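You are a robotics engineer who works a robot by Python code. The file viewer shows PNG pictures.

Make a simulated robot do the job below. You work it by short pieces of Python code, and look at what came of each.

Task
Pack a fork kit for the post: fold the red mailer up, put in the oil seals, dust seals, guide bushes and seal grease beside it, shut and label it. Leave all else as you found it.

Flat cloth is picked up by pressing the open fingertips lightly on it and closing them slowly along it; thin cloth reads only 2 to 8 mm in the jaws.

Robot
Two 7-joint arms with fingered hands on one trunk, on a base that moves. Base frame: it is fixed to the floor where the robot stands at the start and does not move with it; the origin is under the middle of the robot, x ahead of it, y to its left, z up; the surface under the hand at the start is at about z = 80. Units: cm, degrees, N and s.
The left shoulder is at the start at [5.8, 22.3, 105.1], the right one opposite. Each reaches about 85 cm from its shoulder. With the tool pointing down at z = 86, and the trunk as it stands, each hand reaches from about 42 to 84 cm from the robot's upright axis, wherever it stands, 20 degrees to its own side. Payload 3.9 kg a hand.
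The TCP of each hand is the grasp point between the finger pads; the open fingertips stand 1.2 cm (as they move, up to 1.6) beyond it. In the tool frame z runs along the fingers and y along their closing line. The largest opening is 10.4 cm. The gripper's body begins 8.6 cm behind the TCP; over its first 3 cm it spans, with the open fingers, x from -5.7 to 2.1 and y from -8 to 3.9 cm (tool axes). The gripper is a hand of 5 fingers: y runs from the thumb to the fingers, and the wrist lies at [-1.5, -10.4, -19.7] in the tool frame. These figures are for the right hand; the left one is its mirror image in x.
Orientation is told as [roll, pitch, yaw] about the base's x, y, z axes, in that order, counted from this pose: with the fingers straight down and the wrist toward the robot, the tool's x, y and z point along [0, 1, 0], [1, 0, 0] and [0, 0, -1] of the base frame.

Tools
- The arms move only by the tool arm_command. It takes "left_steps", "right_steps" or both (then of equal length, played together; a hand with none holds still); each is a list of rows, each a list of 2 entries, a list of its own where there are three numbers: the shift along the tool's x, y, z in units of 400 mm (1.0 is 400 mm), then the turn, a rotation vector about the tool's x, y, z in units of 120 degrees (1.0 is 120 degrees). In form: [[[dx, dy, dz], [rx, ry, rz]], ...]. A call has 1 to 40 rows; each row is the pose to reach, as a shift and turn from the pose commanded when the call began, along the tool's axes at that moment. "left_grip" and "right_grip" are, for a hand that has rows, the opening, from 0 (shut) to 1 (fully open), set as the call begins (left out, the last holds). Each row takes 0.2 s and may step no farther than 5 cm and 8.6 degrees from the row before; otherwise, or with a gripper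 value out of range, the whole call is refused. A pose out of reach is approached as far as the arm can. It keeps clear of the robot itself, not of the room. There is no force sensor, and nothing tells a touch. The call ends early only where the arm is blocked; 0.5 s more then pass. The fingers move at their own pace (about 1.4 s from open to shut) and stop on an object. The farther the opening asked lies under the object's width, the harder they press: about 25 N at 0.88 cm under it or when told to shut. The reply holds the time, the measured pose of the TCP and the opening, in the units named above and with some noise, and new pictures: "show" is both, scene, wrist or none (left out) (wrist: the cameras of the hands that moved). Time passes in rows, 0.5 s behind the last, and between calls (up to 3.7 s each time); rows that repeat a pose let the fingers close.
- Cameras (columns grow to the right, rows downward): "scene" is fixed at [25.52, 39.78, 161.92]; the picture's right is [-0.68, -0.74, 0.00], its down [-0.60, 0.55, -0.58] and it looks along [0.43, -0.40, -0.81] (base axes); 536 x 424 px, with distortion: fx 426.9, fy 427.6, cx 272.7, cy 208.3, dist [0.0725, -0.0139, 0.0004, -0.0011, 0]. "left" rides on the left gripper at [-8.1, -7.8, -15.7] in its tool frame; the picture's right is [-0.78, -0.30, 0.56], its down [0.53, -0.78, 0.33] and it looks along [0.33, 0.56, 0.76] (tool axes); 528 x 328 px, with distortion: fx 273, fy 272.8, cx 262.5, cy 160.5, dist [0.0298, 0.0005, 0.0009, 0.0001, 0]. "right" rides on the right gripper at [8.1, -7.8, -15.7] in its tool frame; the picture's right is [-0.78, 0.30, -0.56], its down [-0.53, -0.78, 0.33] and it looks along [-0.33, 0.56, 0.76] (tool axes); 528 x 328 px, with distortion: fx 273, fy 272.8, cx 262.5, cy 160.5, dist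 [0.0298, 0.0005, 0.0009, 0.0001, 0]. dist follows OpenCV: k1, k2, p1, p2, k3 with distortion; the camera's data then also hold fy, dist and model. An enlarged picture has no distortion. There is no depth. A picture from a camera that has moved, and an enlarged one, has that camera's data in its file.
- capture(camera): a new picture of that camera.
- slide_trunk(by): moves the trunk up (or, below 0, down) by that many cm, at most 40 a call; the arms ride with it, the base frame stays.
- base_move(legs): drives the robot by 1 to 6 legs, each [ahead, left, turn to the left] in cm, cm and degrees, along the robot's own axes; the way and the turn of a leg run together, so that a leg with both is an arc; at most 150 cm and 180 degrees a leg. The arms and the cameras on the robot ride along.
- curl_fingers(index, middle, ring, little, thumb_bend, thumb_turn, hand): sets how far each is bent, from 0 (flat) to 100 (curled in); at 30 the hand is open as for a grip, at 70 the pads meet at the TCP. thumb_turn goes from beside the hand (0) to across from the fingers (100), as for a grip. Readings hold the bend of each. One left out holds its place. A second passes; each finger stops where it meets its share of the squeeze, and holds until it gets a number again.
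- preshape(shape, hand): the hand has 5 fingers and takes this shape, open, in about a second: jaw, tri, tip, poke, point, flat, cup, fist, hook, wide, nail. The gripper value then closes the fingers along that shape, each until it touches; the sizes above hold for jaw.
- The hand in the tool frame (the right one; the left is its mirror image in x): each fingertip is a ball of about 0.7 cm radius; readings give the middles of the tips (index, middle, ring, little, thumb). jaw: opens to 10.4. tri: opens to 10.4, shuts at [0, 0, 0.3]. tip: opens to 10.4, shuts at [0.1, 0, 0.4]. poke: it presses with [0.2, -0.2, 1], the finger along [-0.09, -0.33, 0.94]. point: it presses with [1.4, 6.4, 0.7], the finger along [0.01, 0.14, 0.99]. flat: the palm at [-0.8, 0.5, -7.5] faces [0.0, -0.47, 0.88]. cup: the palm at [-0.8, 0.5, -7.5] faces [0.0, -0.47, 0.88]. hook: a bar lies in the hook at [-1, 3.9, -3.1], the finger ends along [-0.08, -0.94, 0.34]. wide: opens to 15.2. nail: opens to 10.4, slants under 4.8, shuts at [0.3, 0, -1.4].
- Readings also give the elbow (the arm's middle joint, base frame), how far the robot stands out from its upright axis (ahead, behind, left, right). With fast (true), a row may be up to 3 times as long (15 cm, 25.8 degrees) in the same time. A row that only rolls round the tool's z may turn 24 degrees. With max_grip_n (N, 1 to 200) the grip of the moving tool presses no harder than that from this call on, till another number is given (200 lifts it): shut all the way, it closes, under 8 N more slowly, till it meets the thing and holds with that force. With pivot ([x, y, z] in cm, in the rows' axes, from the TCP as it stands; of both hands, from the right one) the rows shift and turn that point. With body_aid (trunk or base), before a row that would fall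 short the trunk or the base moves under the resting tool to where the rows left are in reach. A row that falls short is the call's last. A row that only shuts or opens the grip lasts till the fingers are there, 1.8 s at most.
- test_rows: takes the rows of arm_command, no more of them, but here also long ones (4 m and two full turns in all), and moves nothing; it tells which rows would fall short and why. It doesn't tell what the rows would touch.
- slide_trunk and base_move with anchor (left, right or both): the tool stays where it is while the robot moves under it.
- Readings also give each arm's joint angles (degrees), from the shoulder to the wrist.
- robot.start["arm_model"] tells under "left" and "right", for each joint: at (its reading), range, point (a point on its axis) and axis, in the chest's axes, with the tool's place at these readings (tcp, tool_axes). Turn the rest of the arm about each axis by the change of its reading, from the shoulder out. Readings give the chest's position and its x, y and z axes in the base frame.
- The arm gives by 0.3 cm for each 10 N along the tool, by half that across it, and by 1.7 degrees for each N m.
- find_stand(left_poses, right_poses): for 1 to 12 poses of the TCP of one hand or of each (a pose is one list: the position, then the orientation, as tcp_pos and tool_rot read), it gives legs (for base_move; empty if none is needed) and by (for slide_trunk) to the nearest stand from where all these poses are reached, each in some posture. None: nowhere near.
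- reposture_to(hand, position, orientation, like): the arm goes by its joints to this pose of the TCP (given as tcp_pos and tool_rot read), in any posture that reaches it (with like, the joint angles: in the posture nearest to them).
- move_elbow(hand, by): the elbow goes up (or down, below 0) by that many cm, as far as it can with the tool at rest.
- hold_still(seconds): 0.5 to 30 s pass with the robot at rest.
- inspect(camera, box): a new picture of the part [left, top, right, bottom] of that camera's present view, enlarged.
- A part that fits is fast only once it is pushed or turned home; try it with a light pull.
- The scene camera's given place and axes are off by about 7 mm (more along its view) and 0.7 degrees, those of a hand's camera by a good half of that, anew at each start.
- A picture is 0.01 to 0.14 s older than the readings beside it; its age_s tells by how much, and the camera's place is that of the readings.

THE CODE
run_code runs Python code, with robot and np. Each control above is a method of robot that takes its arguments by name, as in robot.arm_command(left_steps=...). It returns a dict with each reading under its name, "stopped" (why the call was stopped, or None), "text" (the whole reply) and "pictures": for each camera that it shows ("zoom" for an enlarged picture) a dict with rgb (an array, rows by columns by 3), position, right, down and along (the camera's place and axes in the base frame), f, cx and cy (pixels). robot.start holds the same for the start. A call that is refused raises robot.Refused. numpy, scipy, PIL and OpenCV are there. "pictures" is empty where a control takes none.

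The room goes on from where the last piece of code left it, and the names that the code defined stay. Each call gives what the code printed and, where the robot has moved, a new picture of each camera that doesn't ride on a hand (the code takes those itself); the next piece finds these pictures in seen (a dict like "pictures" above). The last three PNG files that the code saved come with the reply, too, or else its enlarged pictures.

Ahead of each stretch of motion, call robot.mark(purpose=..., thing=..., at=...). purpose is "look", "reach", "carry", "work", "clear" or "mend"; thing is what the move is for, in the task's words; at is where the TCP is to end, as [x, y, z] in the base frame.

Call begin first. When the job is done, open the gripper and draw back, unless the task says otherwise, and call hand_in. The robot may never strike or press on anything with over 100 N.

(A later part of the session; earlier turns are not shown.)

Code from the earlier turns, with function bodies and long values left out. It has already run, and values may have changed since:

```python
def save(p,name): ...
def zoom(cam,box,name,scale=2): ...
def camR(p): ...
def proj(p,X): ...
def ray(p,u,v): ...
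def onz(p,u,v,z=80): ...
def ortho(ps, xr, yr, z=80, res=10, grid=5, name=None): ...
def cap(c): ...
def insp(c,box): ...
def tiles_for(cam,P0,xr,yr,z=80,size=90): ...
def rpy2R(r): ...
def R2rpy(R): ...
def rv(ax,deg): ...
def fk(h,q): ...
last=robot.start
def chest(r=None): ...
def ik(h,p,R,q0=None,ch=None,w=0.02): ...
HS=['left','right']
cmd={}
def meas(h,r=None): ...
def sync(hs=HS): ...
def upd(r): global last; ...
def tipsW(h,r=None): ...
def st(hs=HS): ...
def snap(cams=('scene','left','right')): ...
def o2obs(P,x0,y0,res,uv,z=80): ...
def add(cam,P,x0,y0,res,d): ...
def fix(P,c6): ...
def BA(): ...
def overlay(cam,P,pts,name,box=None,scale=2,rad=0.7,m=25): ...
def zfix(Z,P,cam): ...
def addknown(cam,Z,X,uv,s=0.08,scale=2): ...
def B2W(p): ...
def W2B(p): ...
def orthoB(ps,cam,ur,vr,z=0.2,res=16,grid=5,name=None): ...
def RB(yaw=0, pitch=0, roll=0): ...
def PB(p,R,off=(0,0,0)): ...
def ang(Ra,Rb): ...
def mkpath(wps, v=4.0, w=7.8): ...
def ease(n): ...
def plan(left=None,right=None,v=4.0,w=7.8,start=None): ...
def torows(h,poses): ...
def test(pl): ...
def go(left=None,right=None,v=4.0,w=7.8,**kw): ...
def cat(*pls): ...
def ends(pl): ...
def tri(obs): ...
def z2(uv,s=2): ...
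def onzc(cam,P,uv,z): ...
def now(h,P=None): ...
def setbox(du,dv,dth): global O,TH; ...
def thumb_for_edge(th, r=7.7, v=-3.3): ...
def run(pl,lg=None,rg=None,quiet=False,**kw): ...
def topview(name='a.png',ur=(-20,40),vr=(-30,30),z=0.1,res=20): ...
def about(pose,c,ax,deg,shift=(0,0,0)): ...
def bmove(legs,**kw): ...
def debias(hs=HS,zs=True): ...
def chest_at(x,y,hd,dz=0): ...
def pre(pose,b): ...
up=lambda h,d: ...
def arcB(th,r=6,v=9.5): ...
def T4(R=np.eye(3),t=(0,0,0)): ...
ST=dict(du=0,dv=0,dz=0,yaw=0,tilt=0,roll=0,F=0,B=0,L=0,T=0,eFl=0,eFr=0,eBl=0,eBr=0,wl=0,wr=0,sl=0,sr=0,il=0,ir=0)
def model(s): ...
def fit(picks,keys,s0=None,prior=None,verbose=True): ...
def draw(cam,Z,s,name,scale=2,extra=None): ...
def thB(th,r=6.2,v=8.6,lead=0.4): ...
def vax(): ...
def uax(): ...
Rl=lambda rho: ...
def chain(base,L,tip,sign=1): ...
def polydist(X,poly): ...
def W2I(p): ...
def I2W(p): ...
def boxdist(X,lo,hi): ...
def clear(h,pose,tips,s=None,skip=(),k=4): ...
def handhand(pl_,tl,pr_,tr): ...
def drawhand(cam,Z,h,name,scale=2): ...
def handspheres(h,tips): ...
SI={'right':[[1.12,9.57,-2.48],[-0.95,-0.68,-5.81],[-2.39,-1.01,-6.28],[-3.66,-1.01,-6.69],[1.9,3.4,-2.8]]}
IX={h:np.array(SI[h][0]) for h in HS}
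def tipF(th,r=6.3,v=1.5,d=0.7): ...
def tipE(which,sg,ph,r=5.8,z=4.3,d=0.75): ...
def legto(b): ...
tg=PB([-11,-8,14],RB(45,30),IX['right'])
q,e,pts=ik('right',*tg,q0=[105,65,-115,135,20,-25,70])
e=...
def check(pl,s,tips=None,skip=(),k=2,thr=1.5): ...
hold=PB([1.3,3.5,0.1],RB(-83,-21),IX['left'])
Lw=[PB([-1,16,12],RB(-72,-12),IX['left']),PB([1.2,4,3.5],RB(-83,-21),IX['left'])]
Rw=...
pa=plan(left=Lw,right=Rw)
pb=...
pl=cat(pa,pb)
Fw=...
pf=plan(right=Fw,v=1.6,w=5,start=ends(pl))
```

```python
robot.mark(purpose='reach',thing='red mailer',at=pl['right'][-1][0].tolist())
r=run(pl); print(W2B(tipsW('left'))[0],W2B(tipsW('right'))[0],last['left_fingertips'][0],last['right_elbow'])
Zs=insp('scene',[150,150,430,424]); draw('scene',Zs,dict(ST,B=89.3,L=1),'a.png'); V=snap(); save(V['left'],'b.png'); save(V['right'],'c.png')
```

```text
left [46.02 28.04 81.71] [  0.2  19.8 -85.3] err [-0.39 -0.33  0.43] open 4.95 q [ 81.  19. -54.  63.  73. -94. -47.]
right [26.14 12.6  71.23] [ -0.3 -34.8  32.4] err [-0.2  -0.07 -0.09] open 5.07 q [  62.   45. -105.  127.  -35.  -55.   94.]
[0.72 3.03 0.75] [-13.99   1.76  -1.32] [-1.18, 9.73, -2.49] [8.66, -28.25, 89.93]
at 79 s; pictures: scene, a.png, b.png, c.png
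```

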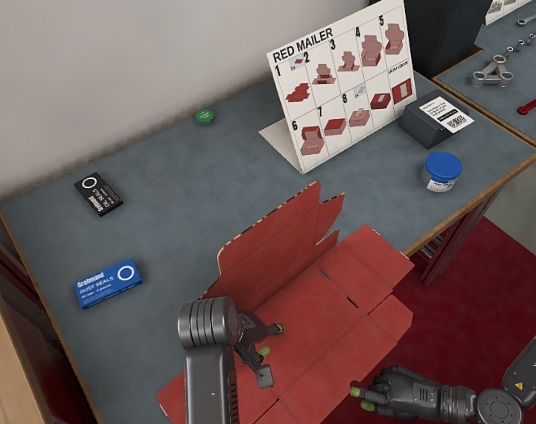

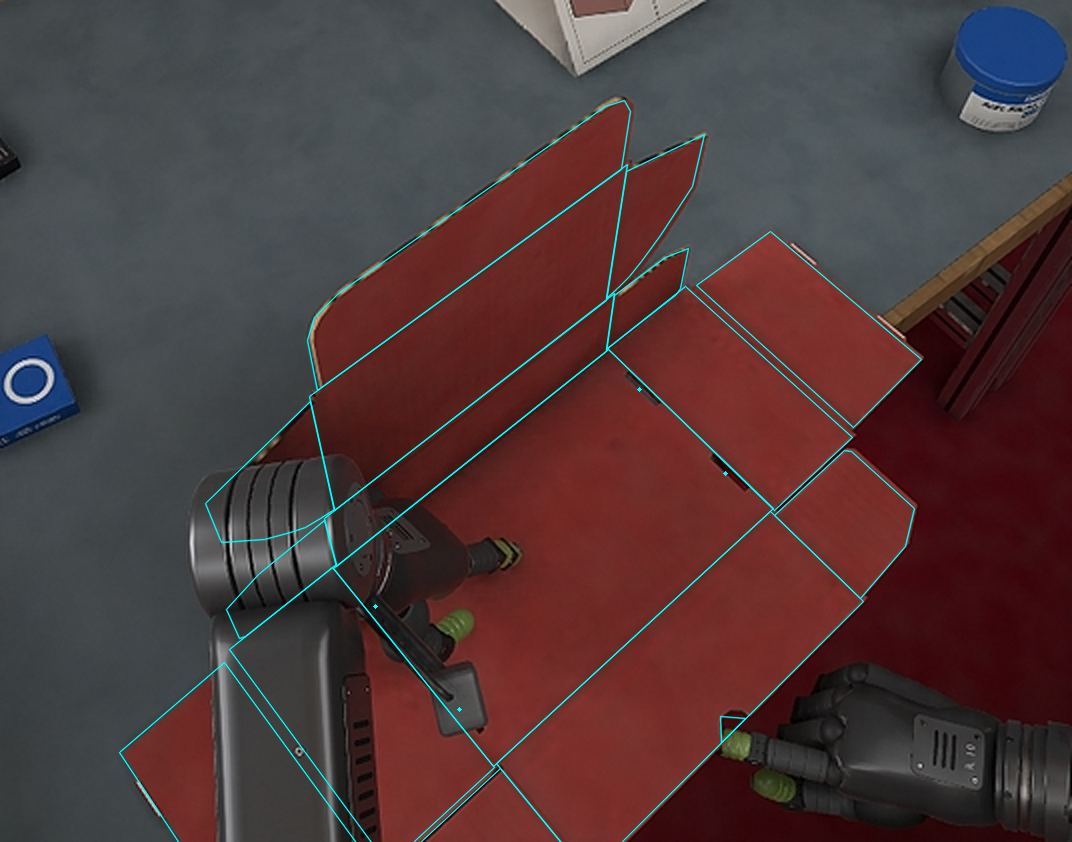

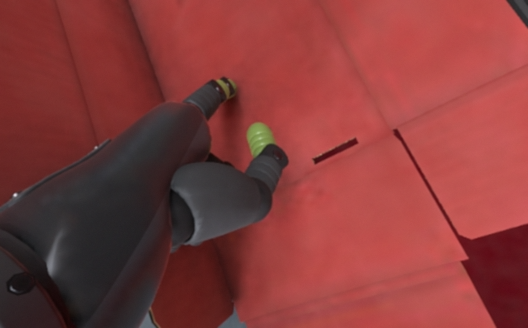

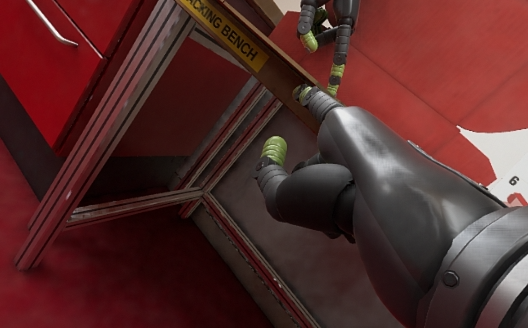

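```python
Fw=[PB(tipF(t,v=v,d=0.55),RB(y,p),IX['right']) for t,v,y,p in [(5,2.2,34,34),(20,2.6,33,30),(45,2.8,31,22),(70,2.8,28,15),(100,2.8,25,5)]]
robot.mark(purpose='work',thing='red mailer',at=PB(tipF(135,v=2.8,d=0.55),RB(22,-8),IX['right'])[0].tolist())
pl=plan(right=Fw,v=1.3,w=4); pl['left']=[(hold[0]-[0,0,0.25],hold[1])]*len(pl['right'])
r=run(pl); print(W2B(tipsW('left'))[[0,4]],W2B(tipsW('right'))[0],last['right_fingertips'][0],last['right_elbow'])
Zs=insp('scene',[150,150,430,424]); draw('scene',Zs,dict(ST,B=89.3,L=1,F=100),'a.png'); V=snap(); save(V['left'],'b.png'); save(V['right'],'c.png')
```

```text
right [28.84 13.09 82.91] [-0.3 -4.5 25.1] err [-0.91 -0.04 -0.23] open 4.36 q [ 94.  34. -92. 128.  44. -74.  73.]
left [46.28 27.77 82.05] [  0.7  17.4 -83.6] err [-0.13 -0.6   1.02] open 5.83 q [ 80.  20. -53.  63.  73. -93. -46.]
[[ 1.48  1.64  2.42]
 [-0.81  8.44  3.98]] [-8.71  2.7   5.21] [1.25, 8.89, -1.61] [17.5, -23.57, 102.33]
at 82 s; pictures: scene, a.png, b.png, c.png
```

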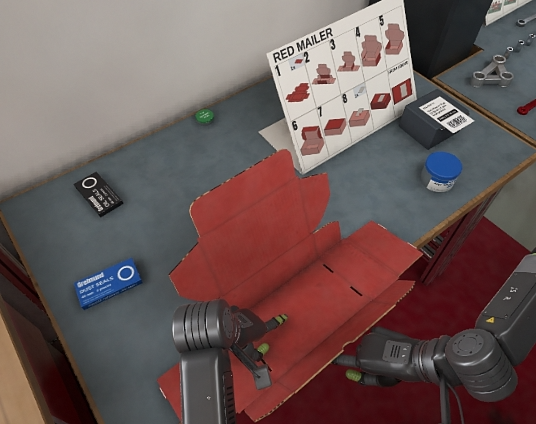

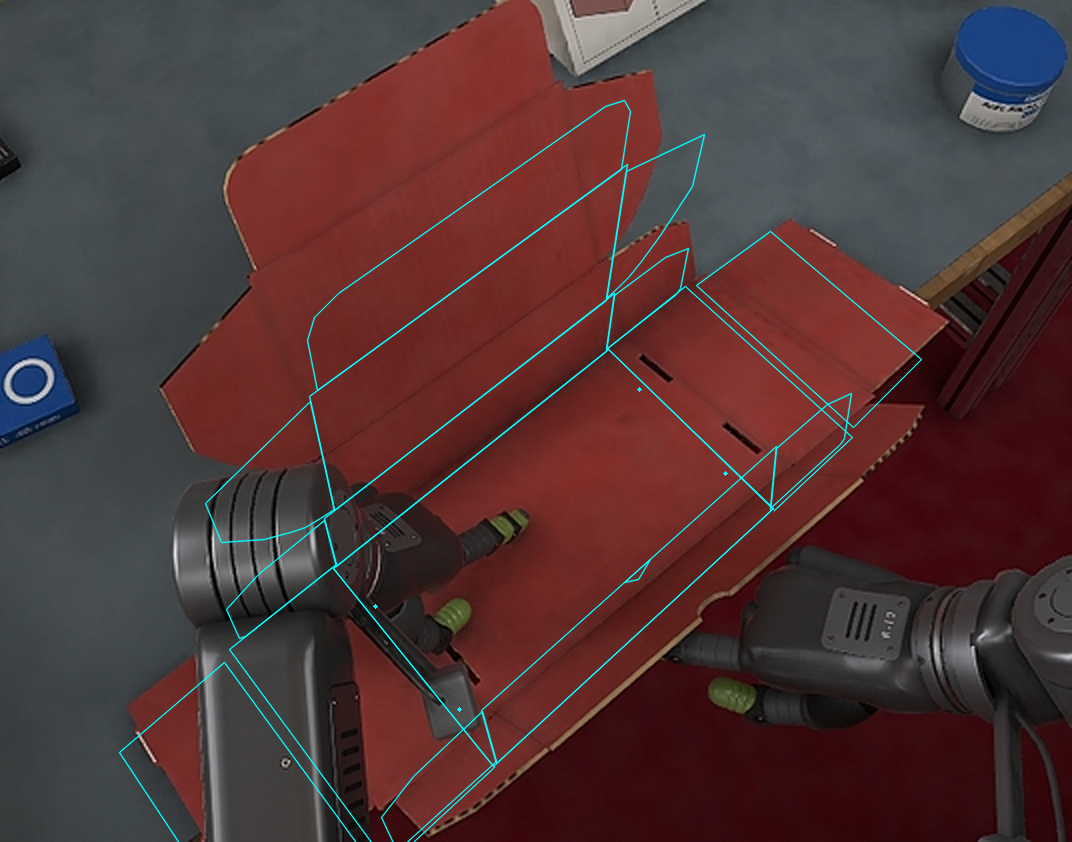

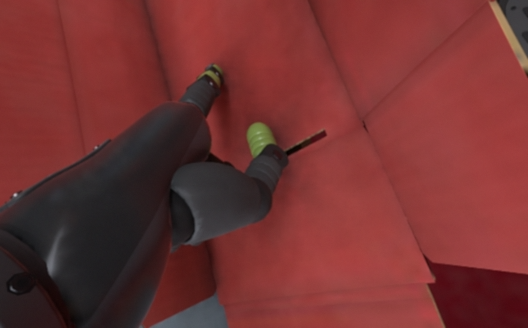

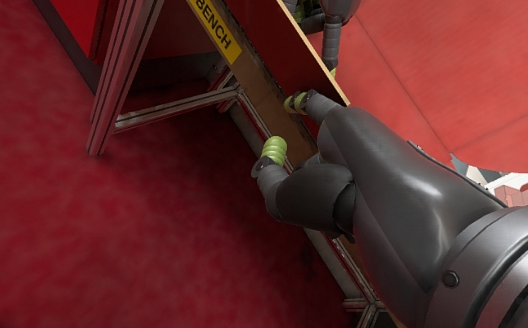

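```python
Zl=zoom('left',[220,0,528,300],'b.png'); Zr=zoom('right',[200,0,400,160],'c.png')
pk={('slotBr',0):(656,367),('slotFr',0):(742,437),('ir',1):(947,322),('ir',2):(789,219),('L',2):(248,277),('L',3):(558,82),('wl',6):(160,388),('wr',6):(652,71),('eBr',3):(689,222),('notch',0):(701,620),('notch',2):(735,592),('F',2):(548,749),('F',3):(862,480),('eFr',3):(923,405),('eFl',3):(430,834),('il',2):(128,706),('slotFl',0):(464,665)}
S_=fit([('scene',Zs,pk)],['du','dv','dz','yaw','tilt','roll','B','F','sl','sr'],s0=dict(ST,B=90,F=60,tilt=-15,dz=2))
draw('scene',Zs,S_,'a.png'); P=model(S_); print(W2B(P['F']),W2B(P['base'])); print(last['left_fingertips'])
```

```text
{'du': 0.72, 'dv': -1.49, 'dz': 1.82, 'yaw': -2.01, 'tilt': -14.19, 'roll': -0.12, 'B': 84.81, 'F': 41.98, 'sl': 2.46, 'sr': 0.79} rms 0.087 max 0.29
[[ -7.13 -12.98   3.84]
 [ -6.32  10.51   3.8 ]
 [-10.61  10.67  10.21]
 [-11.42 -12.81  10.26]] [[ -7.14 -13.23   3.84]
 [ -6.31  10.76   3.8 ]
 [  8.58  10.24   0.03]
 [  7.75 -13.75   0.08]]
[[-1.11, 10.52, -3.7], [0.9, -0.93, -5.63], [2.49, -1.1, -6.18], [3.96, -1.18, -6.49], [-2.42, 3.32, -3.09]]
at 82 s; pictures: b.png, c.png, a.png
```

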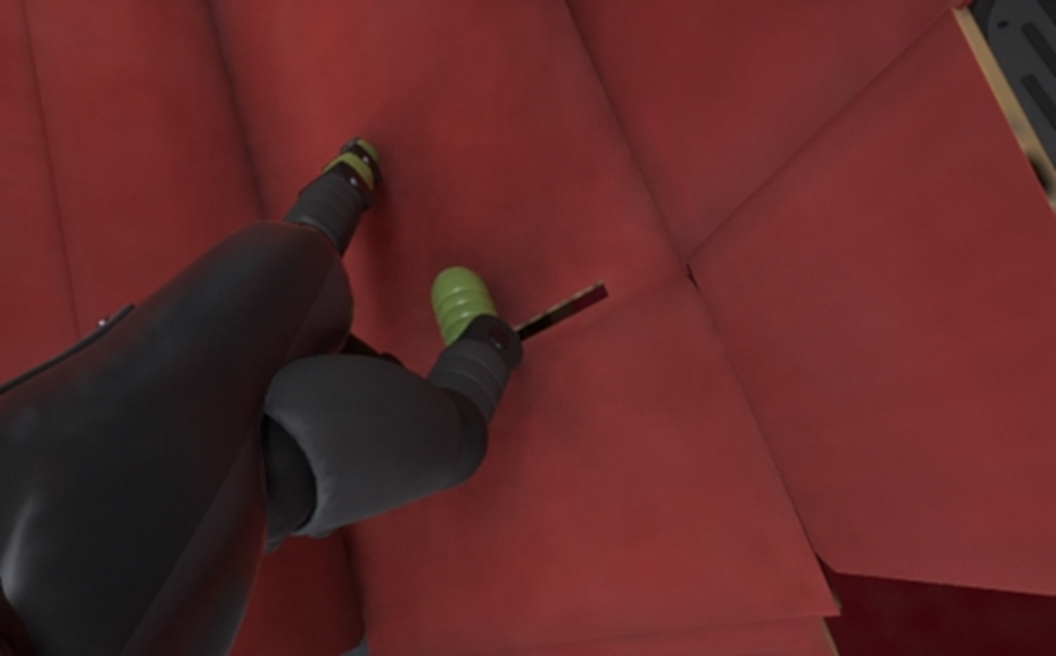

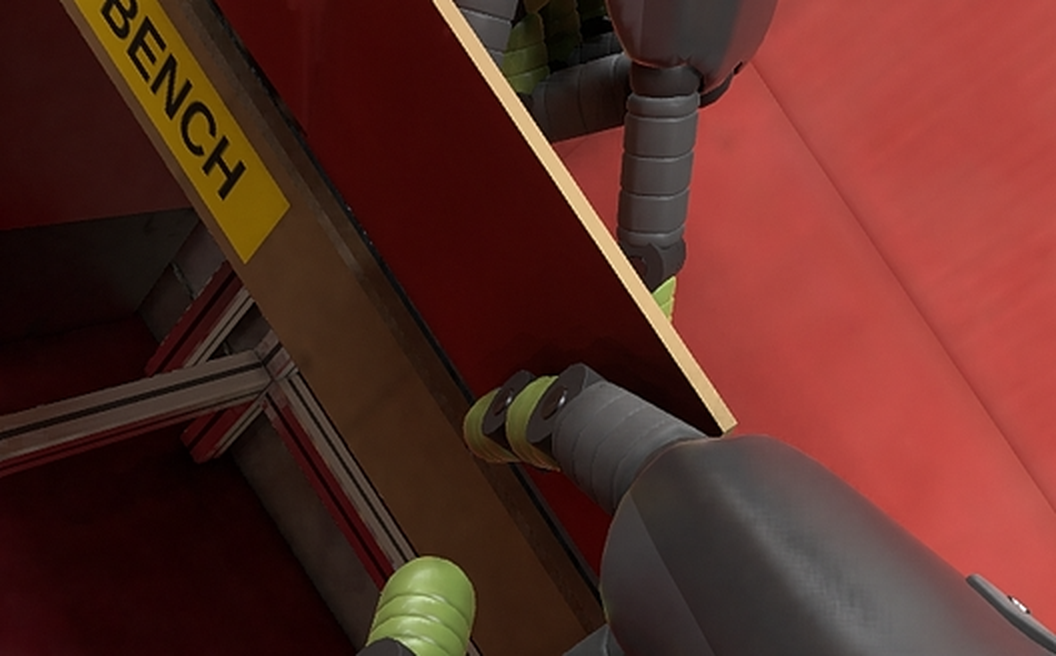

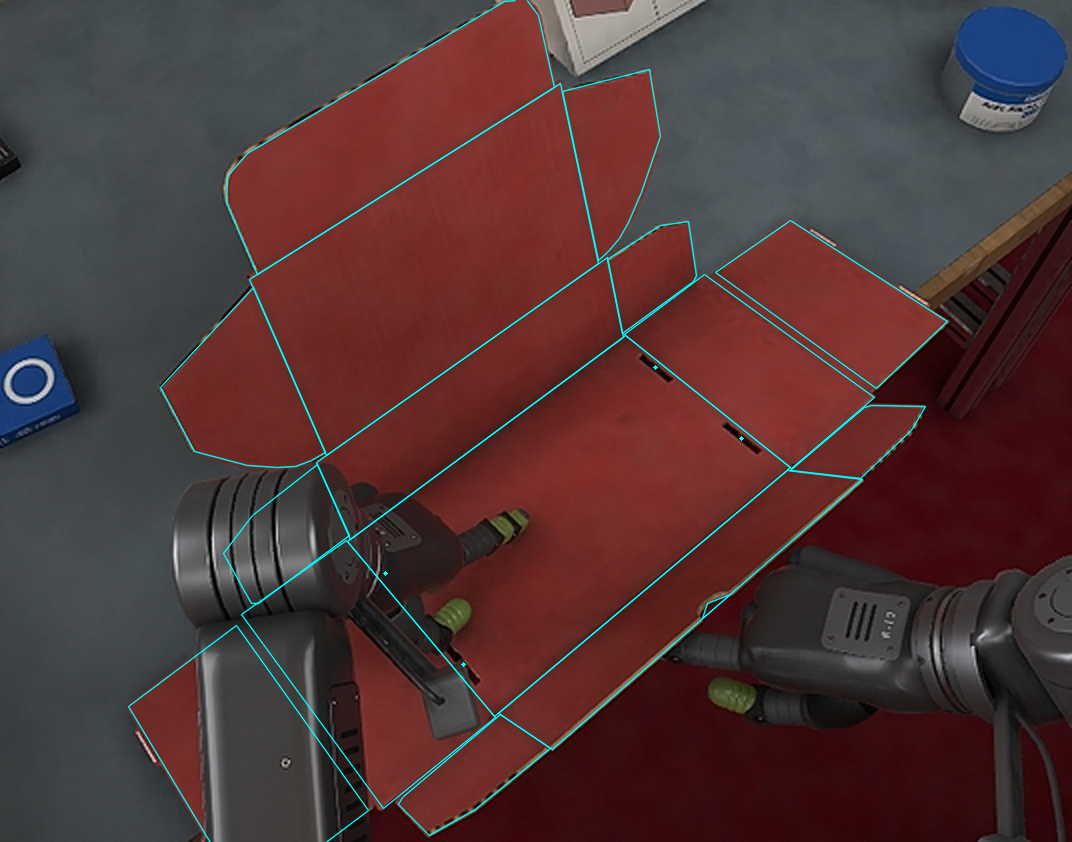

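```python
robot.mark(purpose='mend',thing='red mailer',at=PB([-13.2,2,-1.1],RB(33,32),IX['right'])[0].tolist())
r=go(right=[PB([-10.3,2.6,4.8],RB(27,14),IX['right']),PB([-12.3,2.2,2.2],RB(31,24),IX['right']),PB([-13.2,1.8,-1.1],RB(33,32),IX['right'])],v=1.6,w=5)
print(W2B(tipsW('left'))[[0,4]],last['left_fingertips'][0],last['right_fingertips'][0])
Zs=insp('scene',[150,150,430,424]); draw('scene',Zs,dict(ST,B=89.3,L=1,du=0.5,dv=-1.4,yaw=-2),'a.png'); V=snap(); save(V['left'],'b.png'); save(V['right'],'c.png')
```

```text
right [26.64 12.66 71.85] [ -0.2 -31.8  31.4] err [0.1  0.13 0.08] open 5.22 q [  65.   44. -105.  128.  -27.  -57.   91.]
[[ 0.95  2.89  0.7 ]
 [-1.39  8.47  3.4 ]] [-0.67, 9.68, -2.43] [1.17, 9.77, -2.61]
at 85 s; pictures: scene, a.png, b.png, c.png
```

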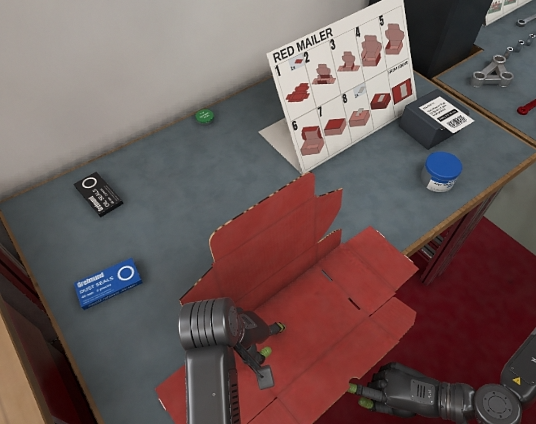

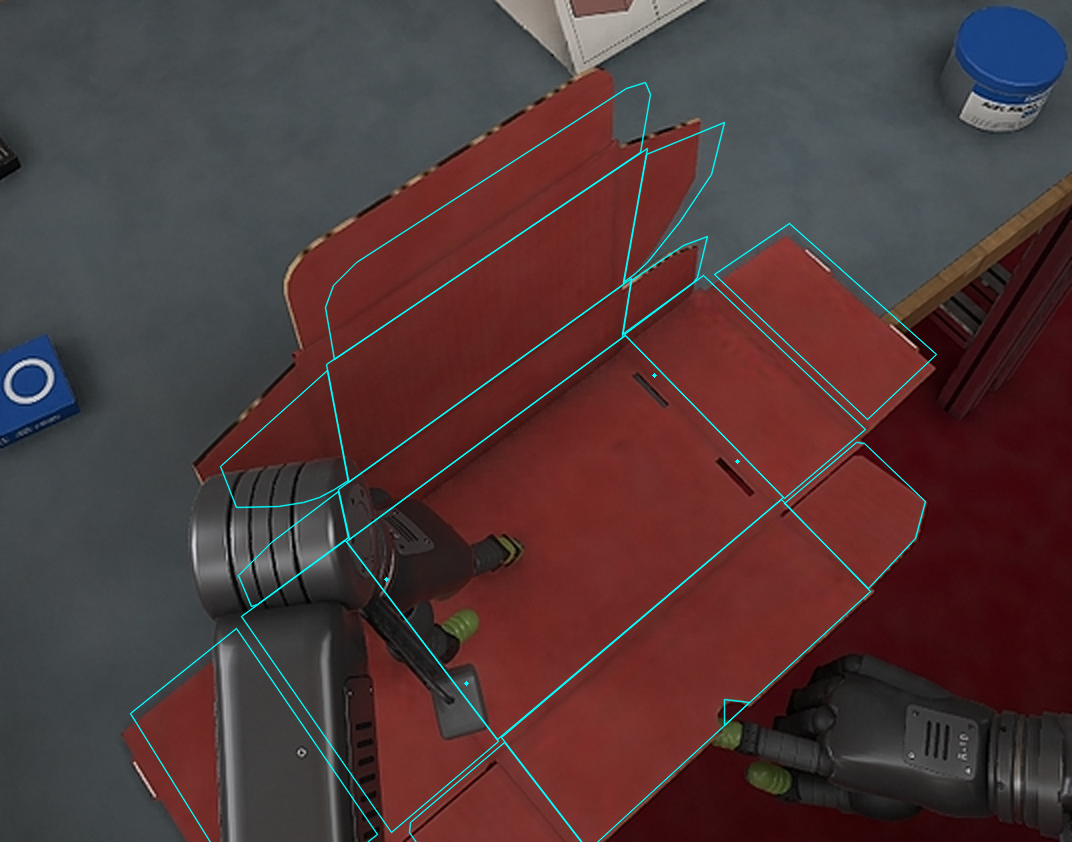

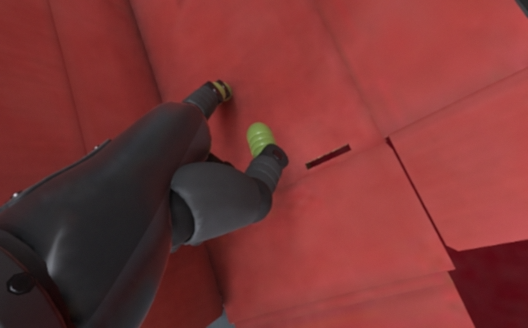

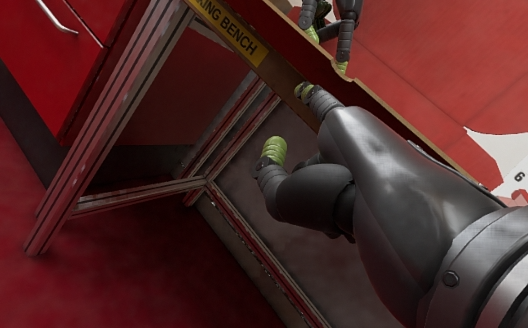

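```python
pk={('slotBr',0):(651,389),('slotFr',0):(735,477),('ir',1):(936,368),('ir',2):(783,237),('L',2):(293,353),('L',3):(614,140),('wl',6):(194,467),('wr',6):(700,120),('eBr',3):(698,246),('F',3):(873,592),('eFr',3):(926,503),('il',2):(122,734),('F',1):(498,763),('F',0):(781,515)}
S_=fit([('scene',Zs,pk)],['du','dv','yaw','B','L','F'],s0=dict(ST,B=85,F=10))
draw('scene',Zs,S_,'a.png'); print(clear('left',meas('left'),last['left_fingertips'],S_))
```

```text
{'du': -0.22, 'dv': -0.4, 'yaw': -1.71, 'B': 85.59, 'L': -1.93, 'F': 16.95} rms 0.102 max 0.27
{'base:index3': -0.2, 'table:index3': -0.0, 'B:palm': 1.5, 'L:palm': 1.5}
at 85 s; pictures: a.png
```

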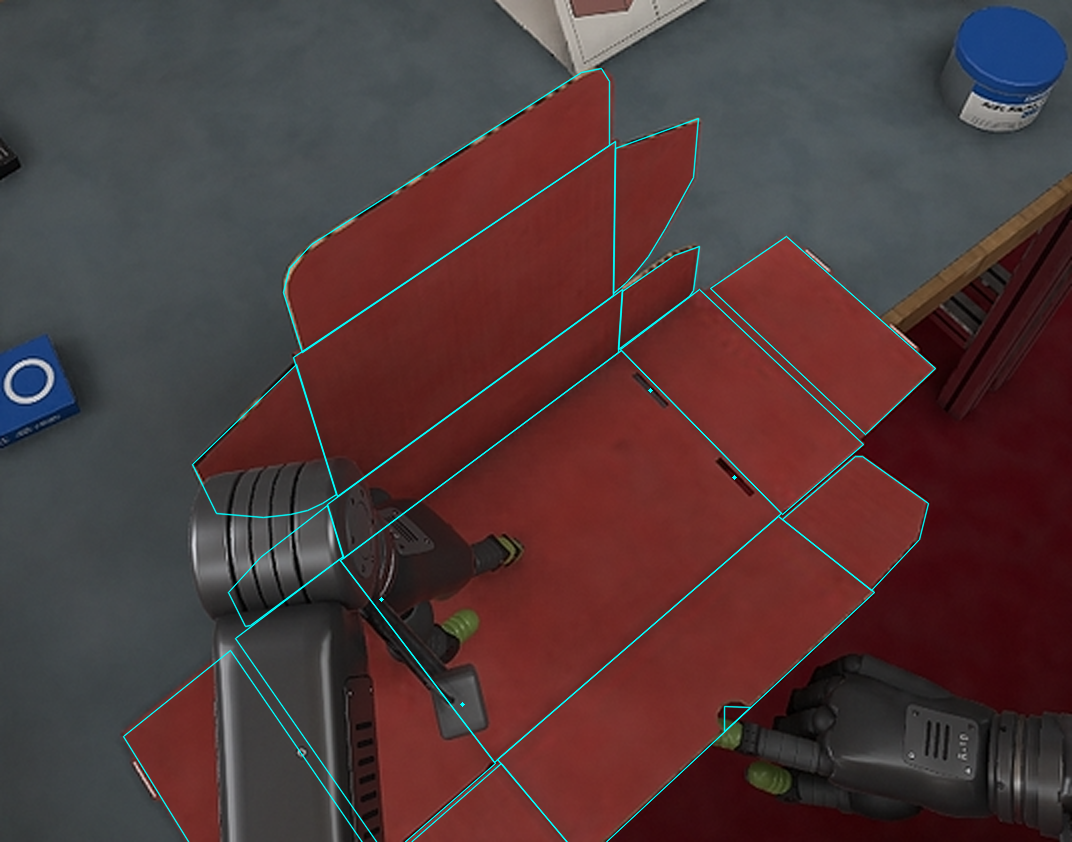

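```python
setbox(-0.22,-0.4,-1.71)
PTL=np.array([-1.42,6.64,-0.06]); Rh=RB(-80,-8)
tl=np.array(last['left_fingertips']); tl[0]=PTL
hold=PB([1.2,3.3,-0.45],Rh,PTL)
print(clear('left',PB([1.0,3.3,0.9],Rh,PTL),tl,dict(ST,B=86,F=136),skip={('base','index3'),('table','index3')},k=6))
robot.mark(purpose='mend',thing='red mailer',at=hold[0].tolist())
go(left=[PB([1.2,3.3,1.9],Rh,PTL)],v=2,w=5)
upd(robot.curl_fingers(index=26,hand='left')); PTL=np.array(last['left_fingertips'][0]); print(PTL)
hold=PB([1.25,3.3,-0.45],Rh,PTL)
go(left=[hold],v=0.8); print(W2B(tipsW('left'))[[0,4]],last['left_fingertips'][0])
Zs=insp('scene',[150,150,430,424]); draw('scene',Zs,dict(ST,B=86,L=-2,F=17),'a.png')
```

```text
box [44.62 14.58 80.  ] -3.43723015707513
{'F:thumb2': 0.5, 'L:palm': 0.7, 'B:palm': 0.9, 'eFl:thumb1': 1.2, 'wl:palm': 1.3, 'base:index2': 1.5}
left [46.09 24.33 82.75] [  0.3   7.9 -84.1] err [-0.58 -0.18 -0.01] open 4.97 q [ 78.  19. -49.  65.  77. -89. -46.]
[-0.78  7.09 -0.34]
left [45.77 24.53 81.31] [  1.    5.4 -83.6] err [-0.26 -0.38  1.11] open 3.31 q [ 76.  21. -49.  68.  79. -86. -46.]
[[ 1.04  3.56  0.68]
 [-1.27  6.04  4.03]] [-0.62, 6.46, 0.01]
at 89 s; pictures: scene, a.png
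```

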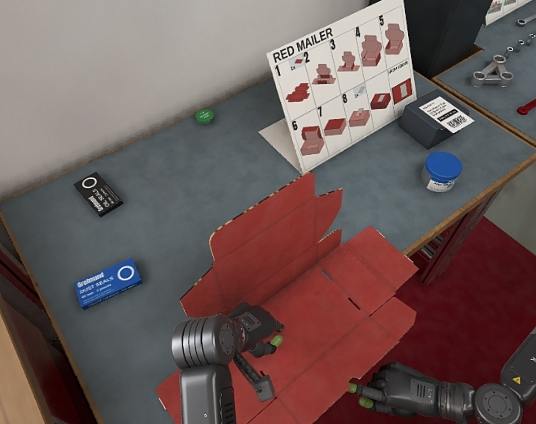

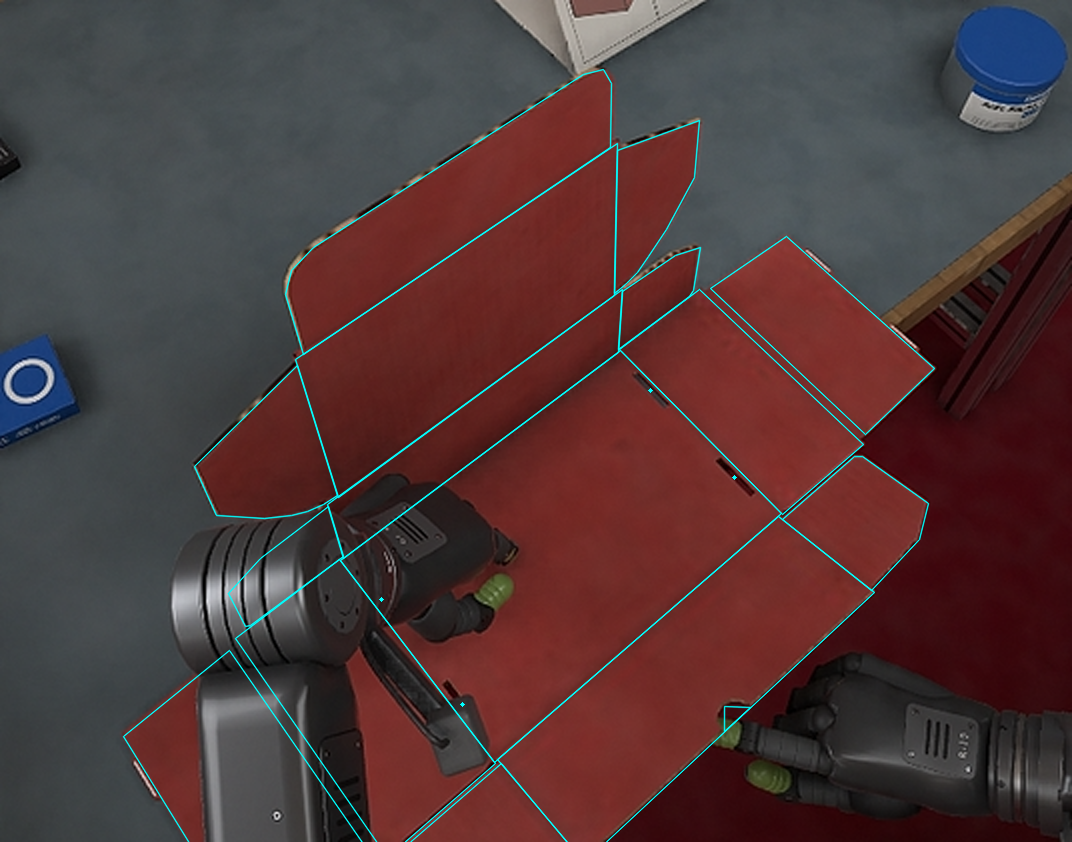

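```python
Fw=[PB(tipF(t,r=6.4,v=v,d=d),RB(y,p),IX['right']) for t,v,d,y,p in [(15,2.6,0.7,33,31),(30,3.0,0.45,32,26),(48,3.2,0.25,30,21),(67,3.2,0.2,28,15)]]
robot.mark(purpose='work',thing='red mailer',at=PB(tipF(135,v=3.2,d=0.3),RB(22,-8),IX['right'])[0].tolist())
r=go(right=Fw,v=1.2,w=4); st(['left']); print(W2B(tipsW('left'))[[0,4]],W2B(tipsW('right'))[0],last['right_fingertips'][0])
Zs=insp('scene',[150,150,430,424]); draw('scene',Zs,dict(ST,B=86,L=-2,F=65),'a.png'); V=snap(); save(V['right'],'c.png')
```

```text
right [26.96 13.78 81.14] [  0.  -14.7  25.4] err [-0.2   0.13  0.05] open 5.11 q [ 84.  36. -93. 136.  22. -76.  78.]
left [45.84 24.68 81.27] [  0.6   5.3 -83.4] err [-0.19 -0.23  1.07] open 3.39 q [ 75.  22. -49.  68.  79. -85. -47.]
[[ 1.09  3.32  0.82]
 [-1.17  6.19  4.01]] [-10.45   3.33   6.01] [1.11, 9.7, -2.49]
at 92 s; pictures: scene, a.png, c.png
```

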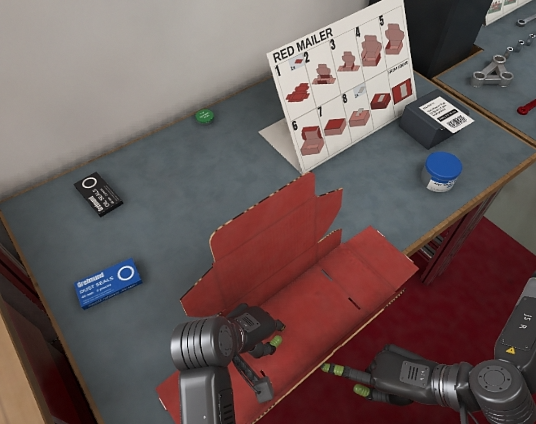

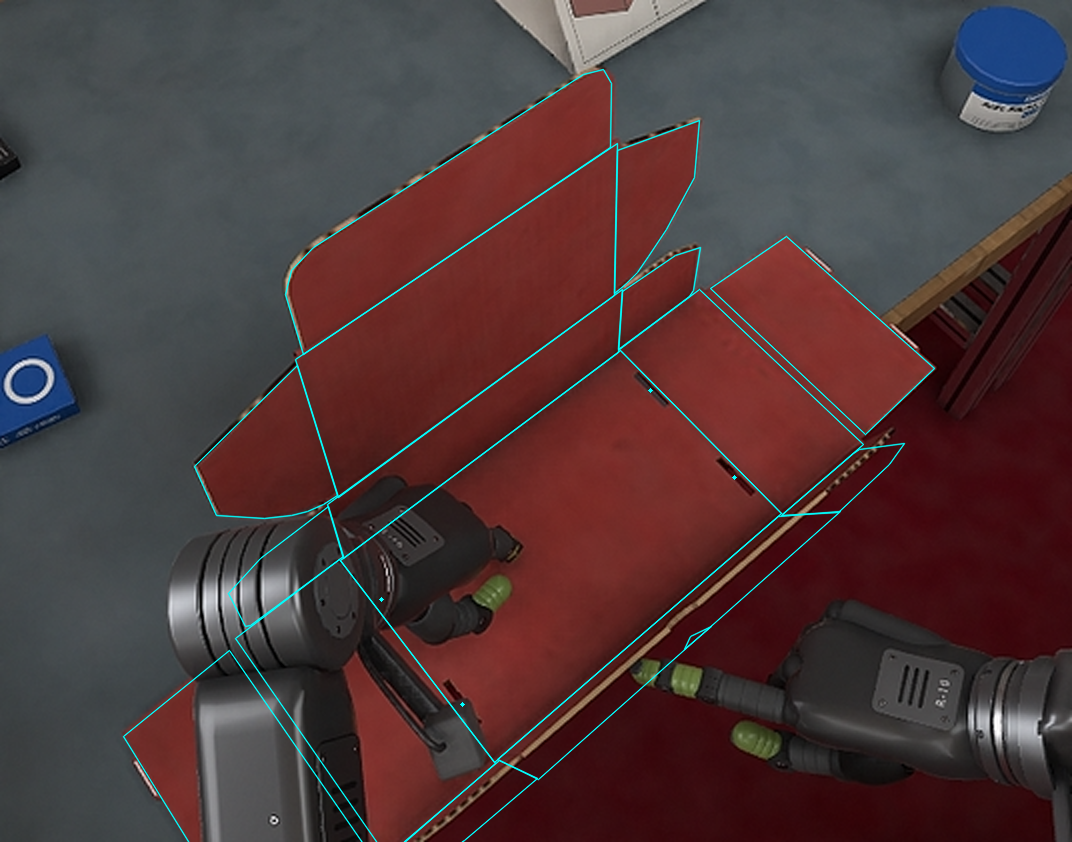

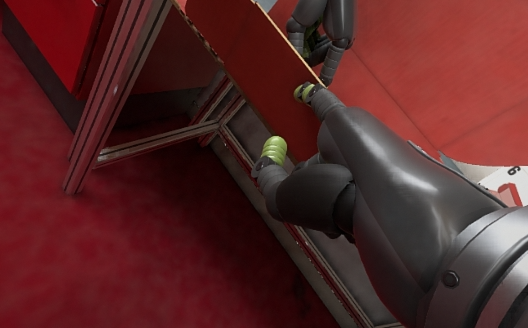

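```python
Fw=[PB(tipF(t,r=6.4,v=3.2,d=0.85),RB(y,p),IX['right']) for t,y,p in [(92,26,9),(113,24,0),(134,22,-8)]]
r=go(right=Fw,v=1.4,w=4); st(['left']); print(W2B(tipsW('left'))[[0,4]],W2B(tipsW('right'))[0],last['right_fingertips'][0])
Zs=insp('scene',[150,150,430,424]); draw('scene',Zs,dict(ST,B=86,L=-2,F=134),'a.png'); V=snap(); save(V['left'],'b.png'); save(V['right'],'c.png')
```

```text
right [31.79 13.84 84.47] [ 0.2  8.1 19.2] err [-0.28  0.17  0.25] open 4.82 q [ 95.  27. -85. 113.  62. -82.  66.]
left [45.75 24.35 81.29] [  0.9   5.2 -83.6] err [-0.28 -0.56  1.09] open 3.26 q [ 75.  21. -49.  68.  79. -85. -46.]
[[ 0.93  3.39  0.68]
 [-1.27  5.87  4.03]] [-4.29  3.3   5.24] [1.19, 9.46, -2.12]
at 93 s; pictures: scene, a.png, b.png, c.png
```

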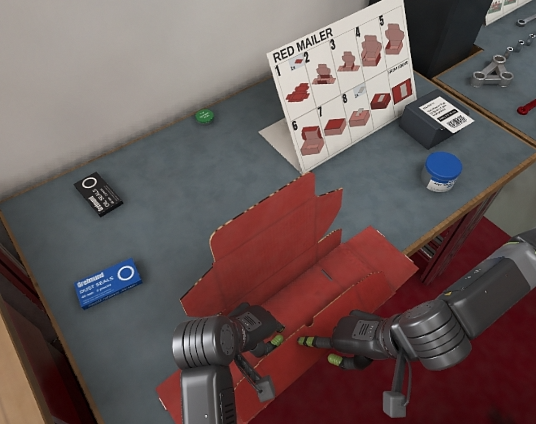

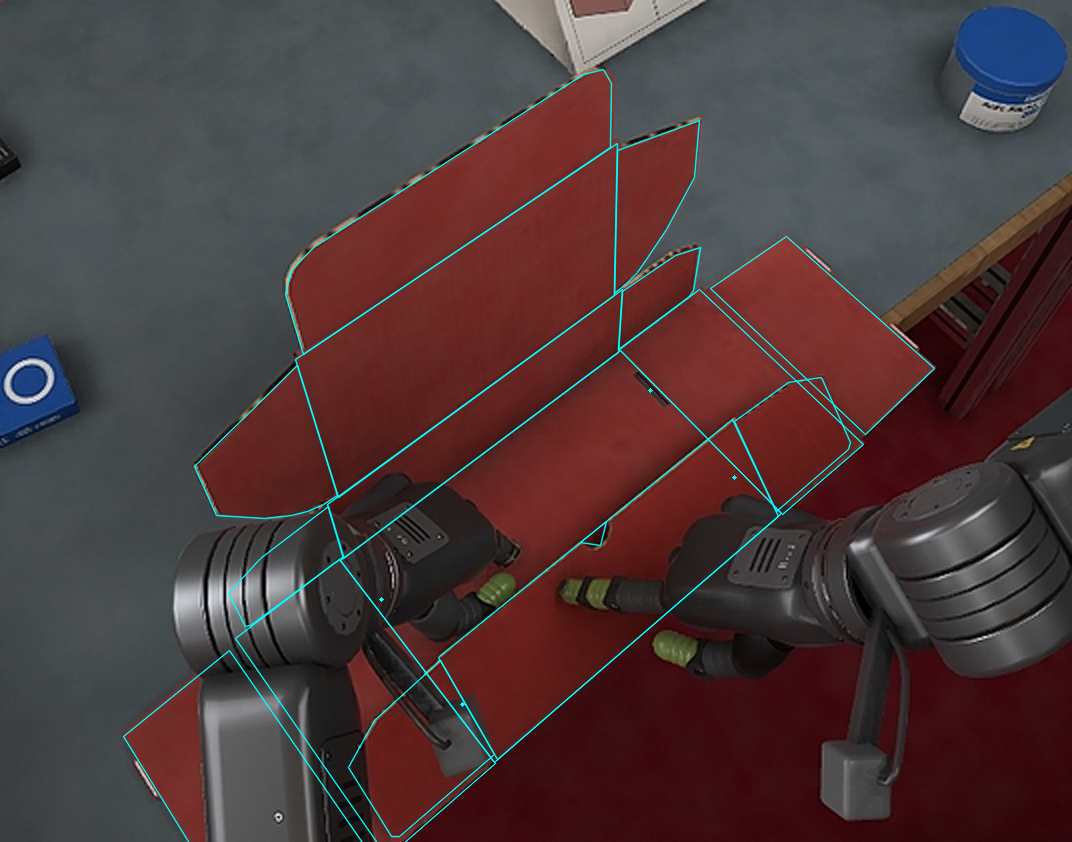

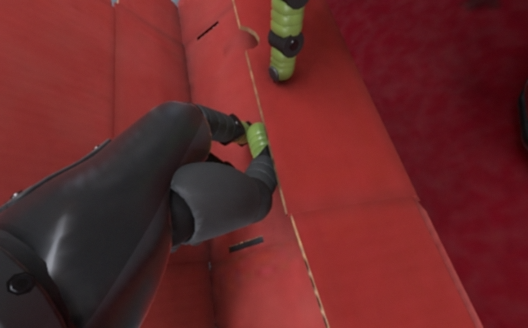

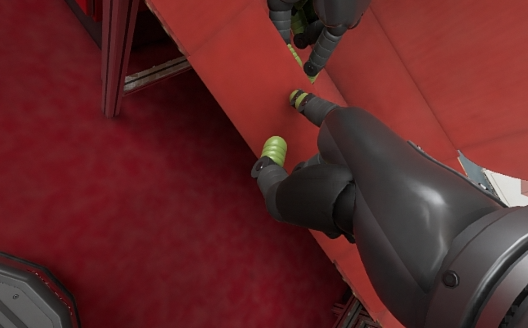

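```python
robot.mark(purpose='reach',thing='red mailer',at=PB([-10.3,-17.3,3.6],RB(45,0),IX['right'])[0].tolist())
pl=plan(right=[PB(tipF(108,r=6.4,v=3.0,d=1.0),RB(24,0),IX['right']),PB([-10.4,1.5,6.0],RB(27,3),IX['right']),PB([-11,-8,5],RB(36,2),IX['right']),PB([-10.3,-17.3,3.6],RB(45,0),IX['right'])],v=3)
r=test(pl); 
if 'every row' in r['text']: run(pl)
Zs=insp('scene',[150,150,430,424]); draw('scene',Zs,dict(ST,B=86,L=-2,F=89),'a.png'); V=snap(); Zl=zoom('left',[150,0,528,328],'b.png'); save(V['right'],'c.png')
```

```text
every row is in reach
right fingertips at the last pose, as now bent (base frame): [[33.2, -2.3, 83.3], [27.1, -10.6, 87.0], [27.8, -11.8, 87.5], [28.7, -12.8, 87.9], [28.1, -6.0, 83.9]]
right [26.91 -9.63 81.09] [ 0.2 -0.1 41.5] err [-0.08 -0.25 -0.08] open 5.21 q [ 90.  78. -90. 125.  80. -47.   5.]
at 97 s; pictures: scene, a.png, b.png, c.png
```

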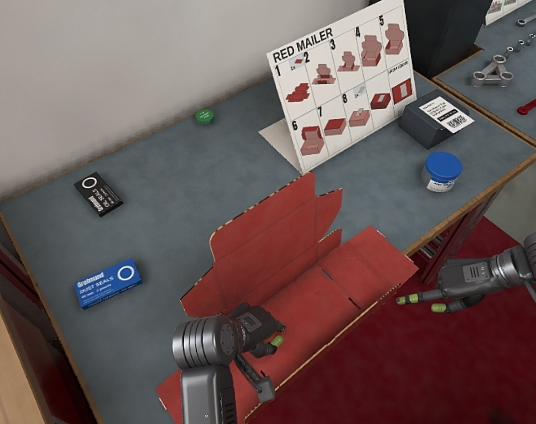

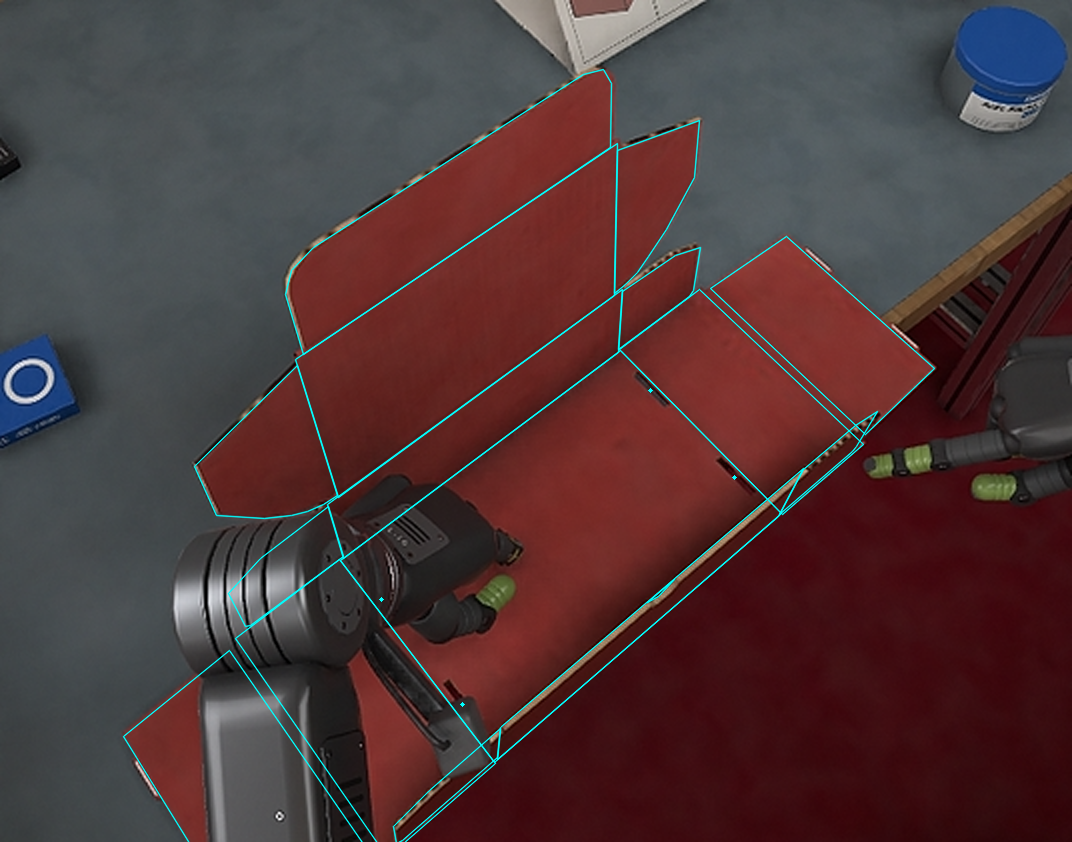

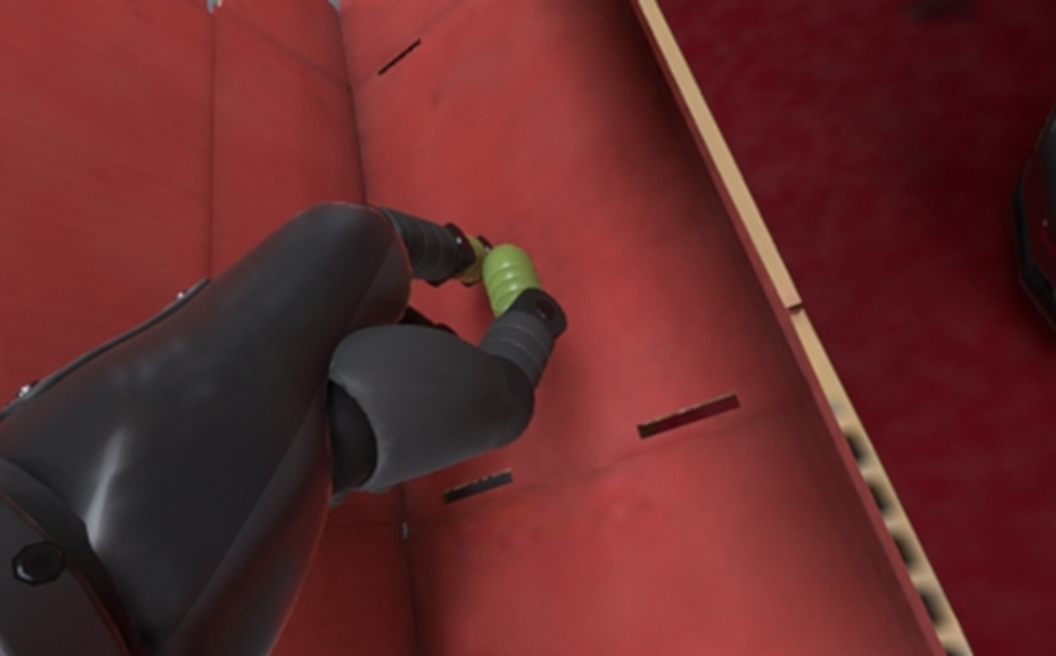

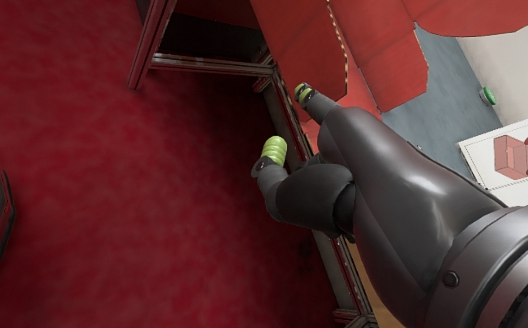

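```python
angs=[(5,45),(25,50),(48,58),(70,66),(92,74),(115,81),(138,86)]
Ew=[PB(tipE('F',-1,t,z=3.4,d=0.75),RB(y,0),IX['right']) for t,y in angs]
for (t,y),pz in zip(angs,Ew): print(t,clear('right',pz,last['right_fingertips'],dict(ST,B=86,F=89,eFr=t),skip={('eFr','index3')},k=3))
robot.mark(purpose='work',thing='red mailer',at=Ew[-1][0].tolist())
pl=plan(right=Ew,v=2.0,w=5); r=test(pl)
if 'every row' in r['text']: run(pl)
print(W2B(tipsW('right'))[0])
Zs=insp('scene',[250,190,430,340]); draw('scene',Zs,dict(ST,B=86,L=-2,F=89,eFr=138),'a.png'); V=snap(); save(V['right'],'c.png')
```

```text
5 {'eFr:index2': 0.5, 'sr:index3': 2.7, 'ir:index3': 3.8}
25 {'eFr:index2': 0.7, 'sr:index3': 2.7, 'ir:middle1': 3.3}
48 {'eFr:index2': 0.9, 'ir:middle1': 2.5, 'sr:index3': 2.7}
70 {'eFr:index2': 1.0, 'ir:middle1': 2.5, 'sr:index3': 2.7}
92 {'eFr:index2': 1.0, 'ir:middle1': 2.5, 'base:index3': 2.7}
115 {'eFr:index2': 1.0, 'sr:middle1': 2.5, 'base:index3': 2.7}
138 {'eFr:index2': 0.8, 'sr:middle1': 2.5, 'base:index3': 2.7}
every row is in reach
right fingertips at the last pose, as now bent (base frame): [[41.0, 7.1, 83.6], [41.8, -3.6, 86.8], [43.2, -4.1, 87.3], [44.5, -4.3, 87.7], [39.6, 0.5, 83.7]]
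right [40.96 -2.96 81.1 ] [ 0.1 -0.3 82.3] err [ 0.03 -0.15  0.13] open 4.83 q [ 92.  44. -86.  78. 116. -66. -58.]
[-2.97 -8.3   3.36]
at 103 s; pictures: scene, a.png, c.png
```

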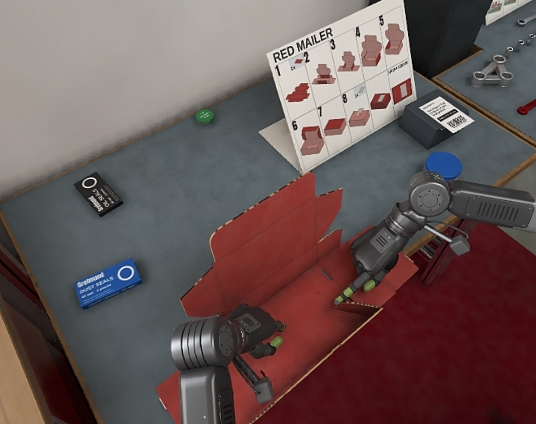

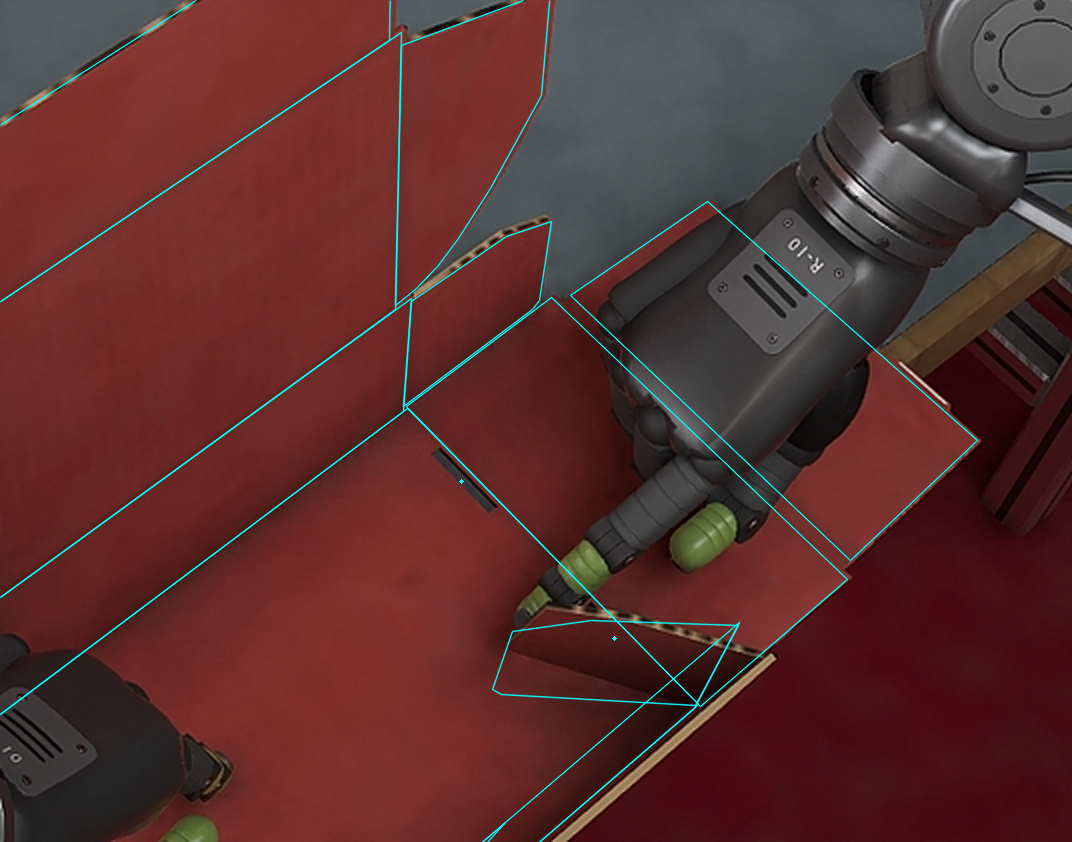

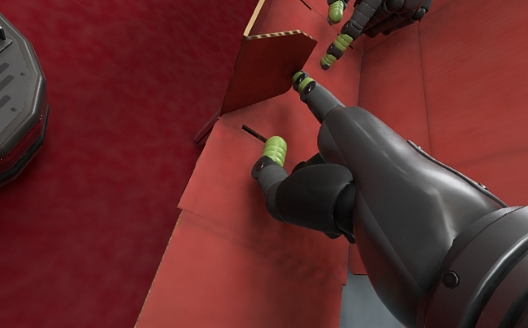

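```python
Zr=zoom('right',[190,0,370,130],'b.png')
```

```text
at 105 s; pictures: b.png
```

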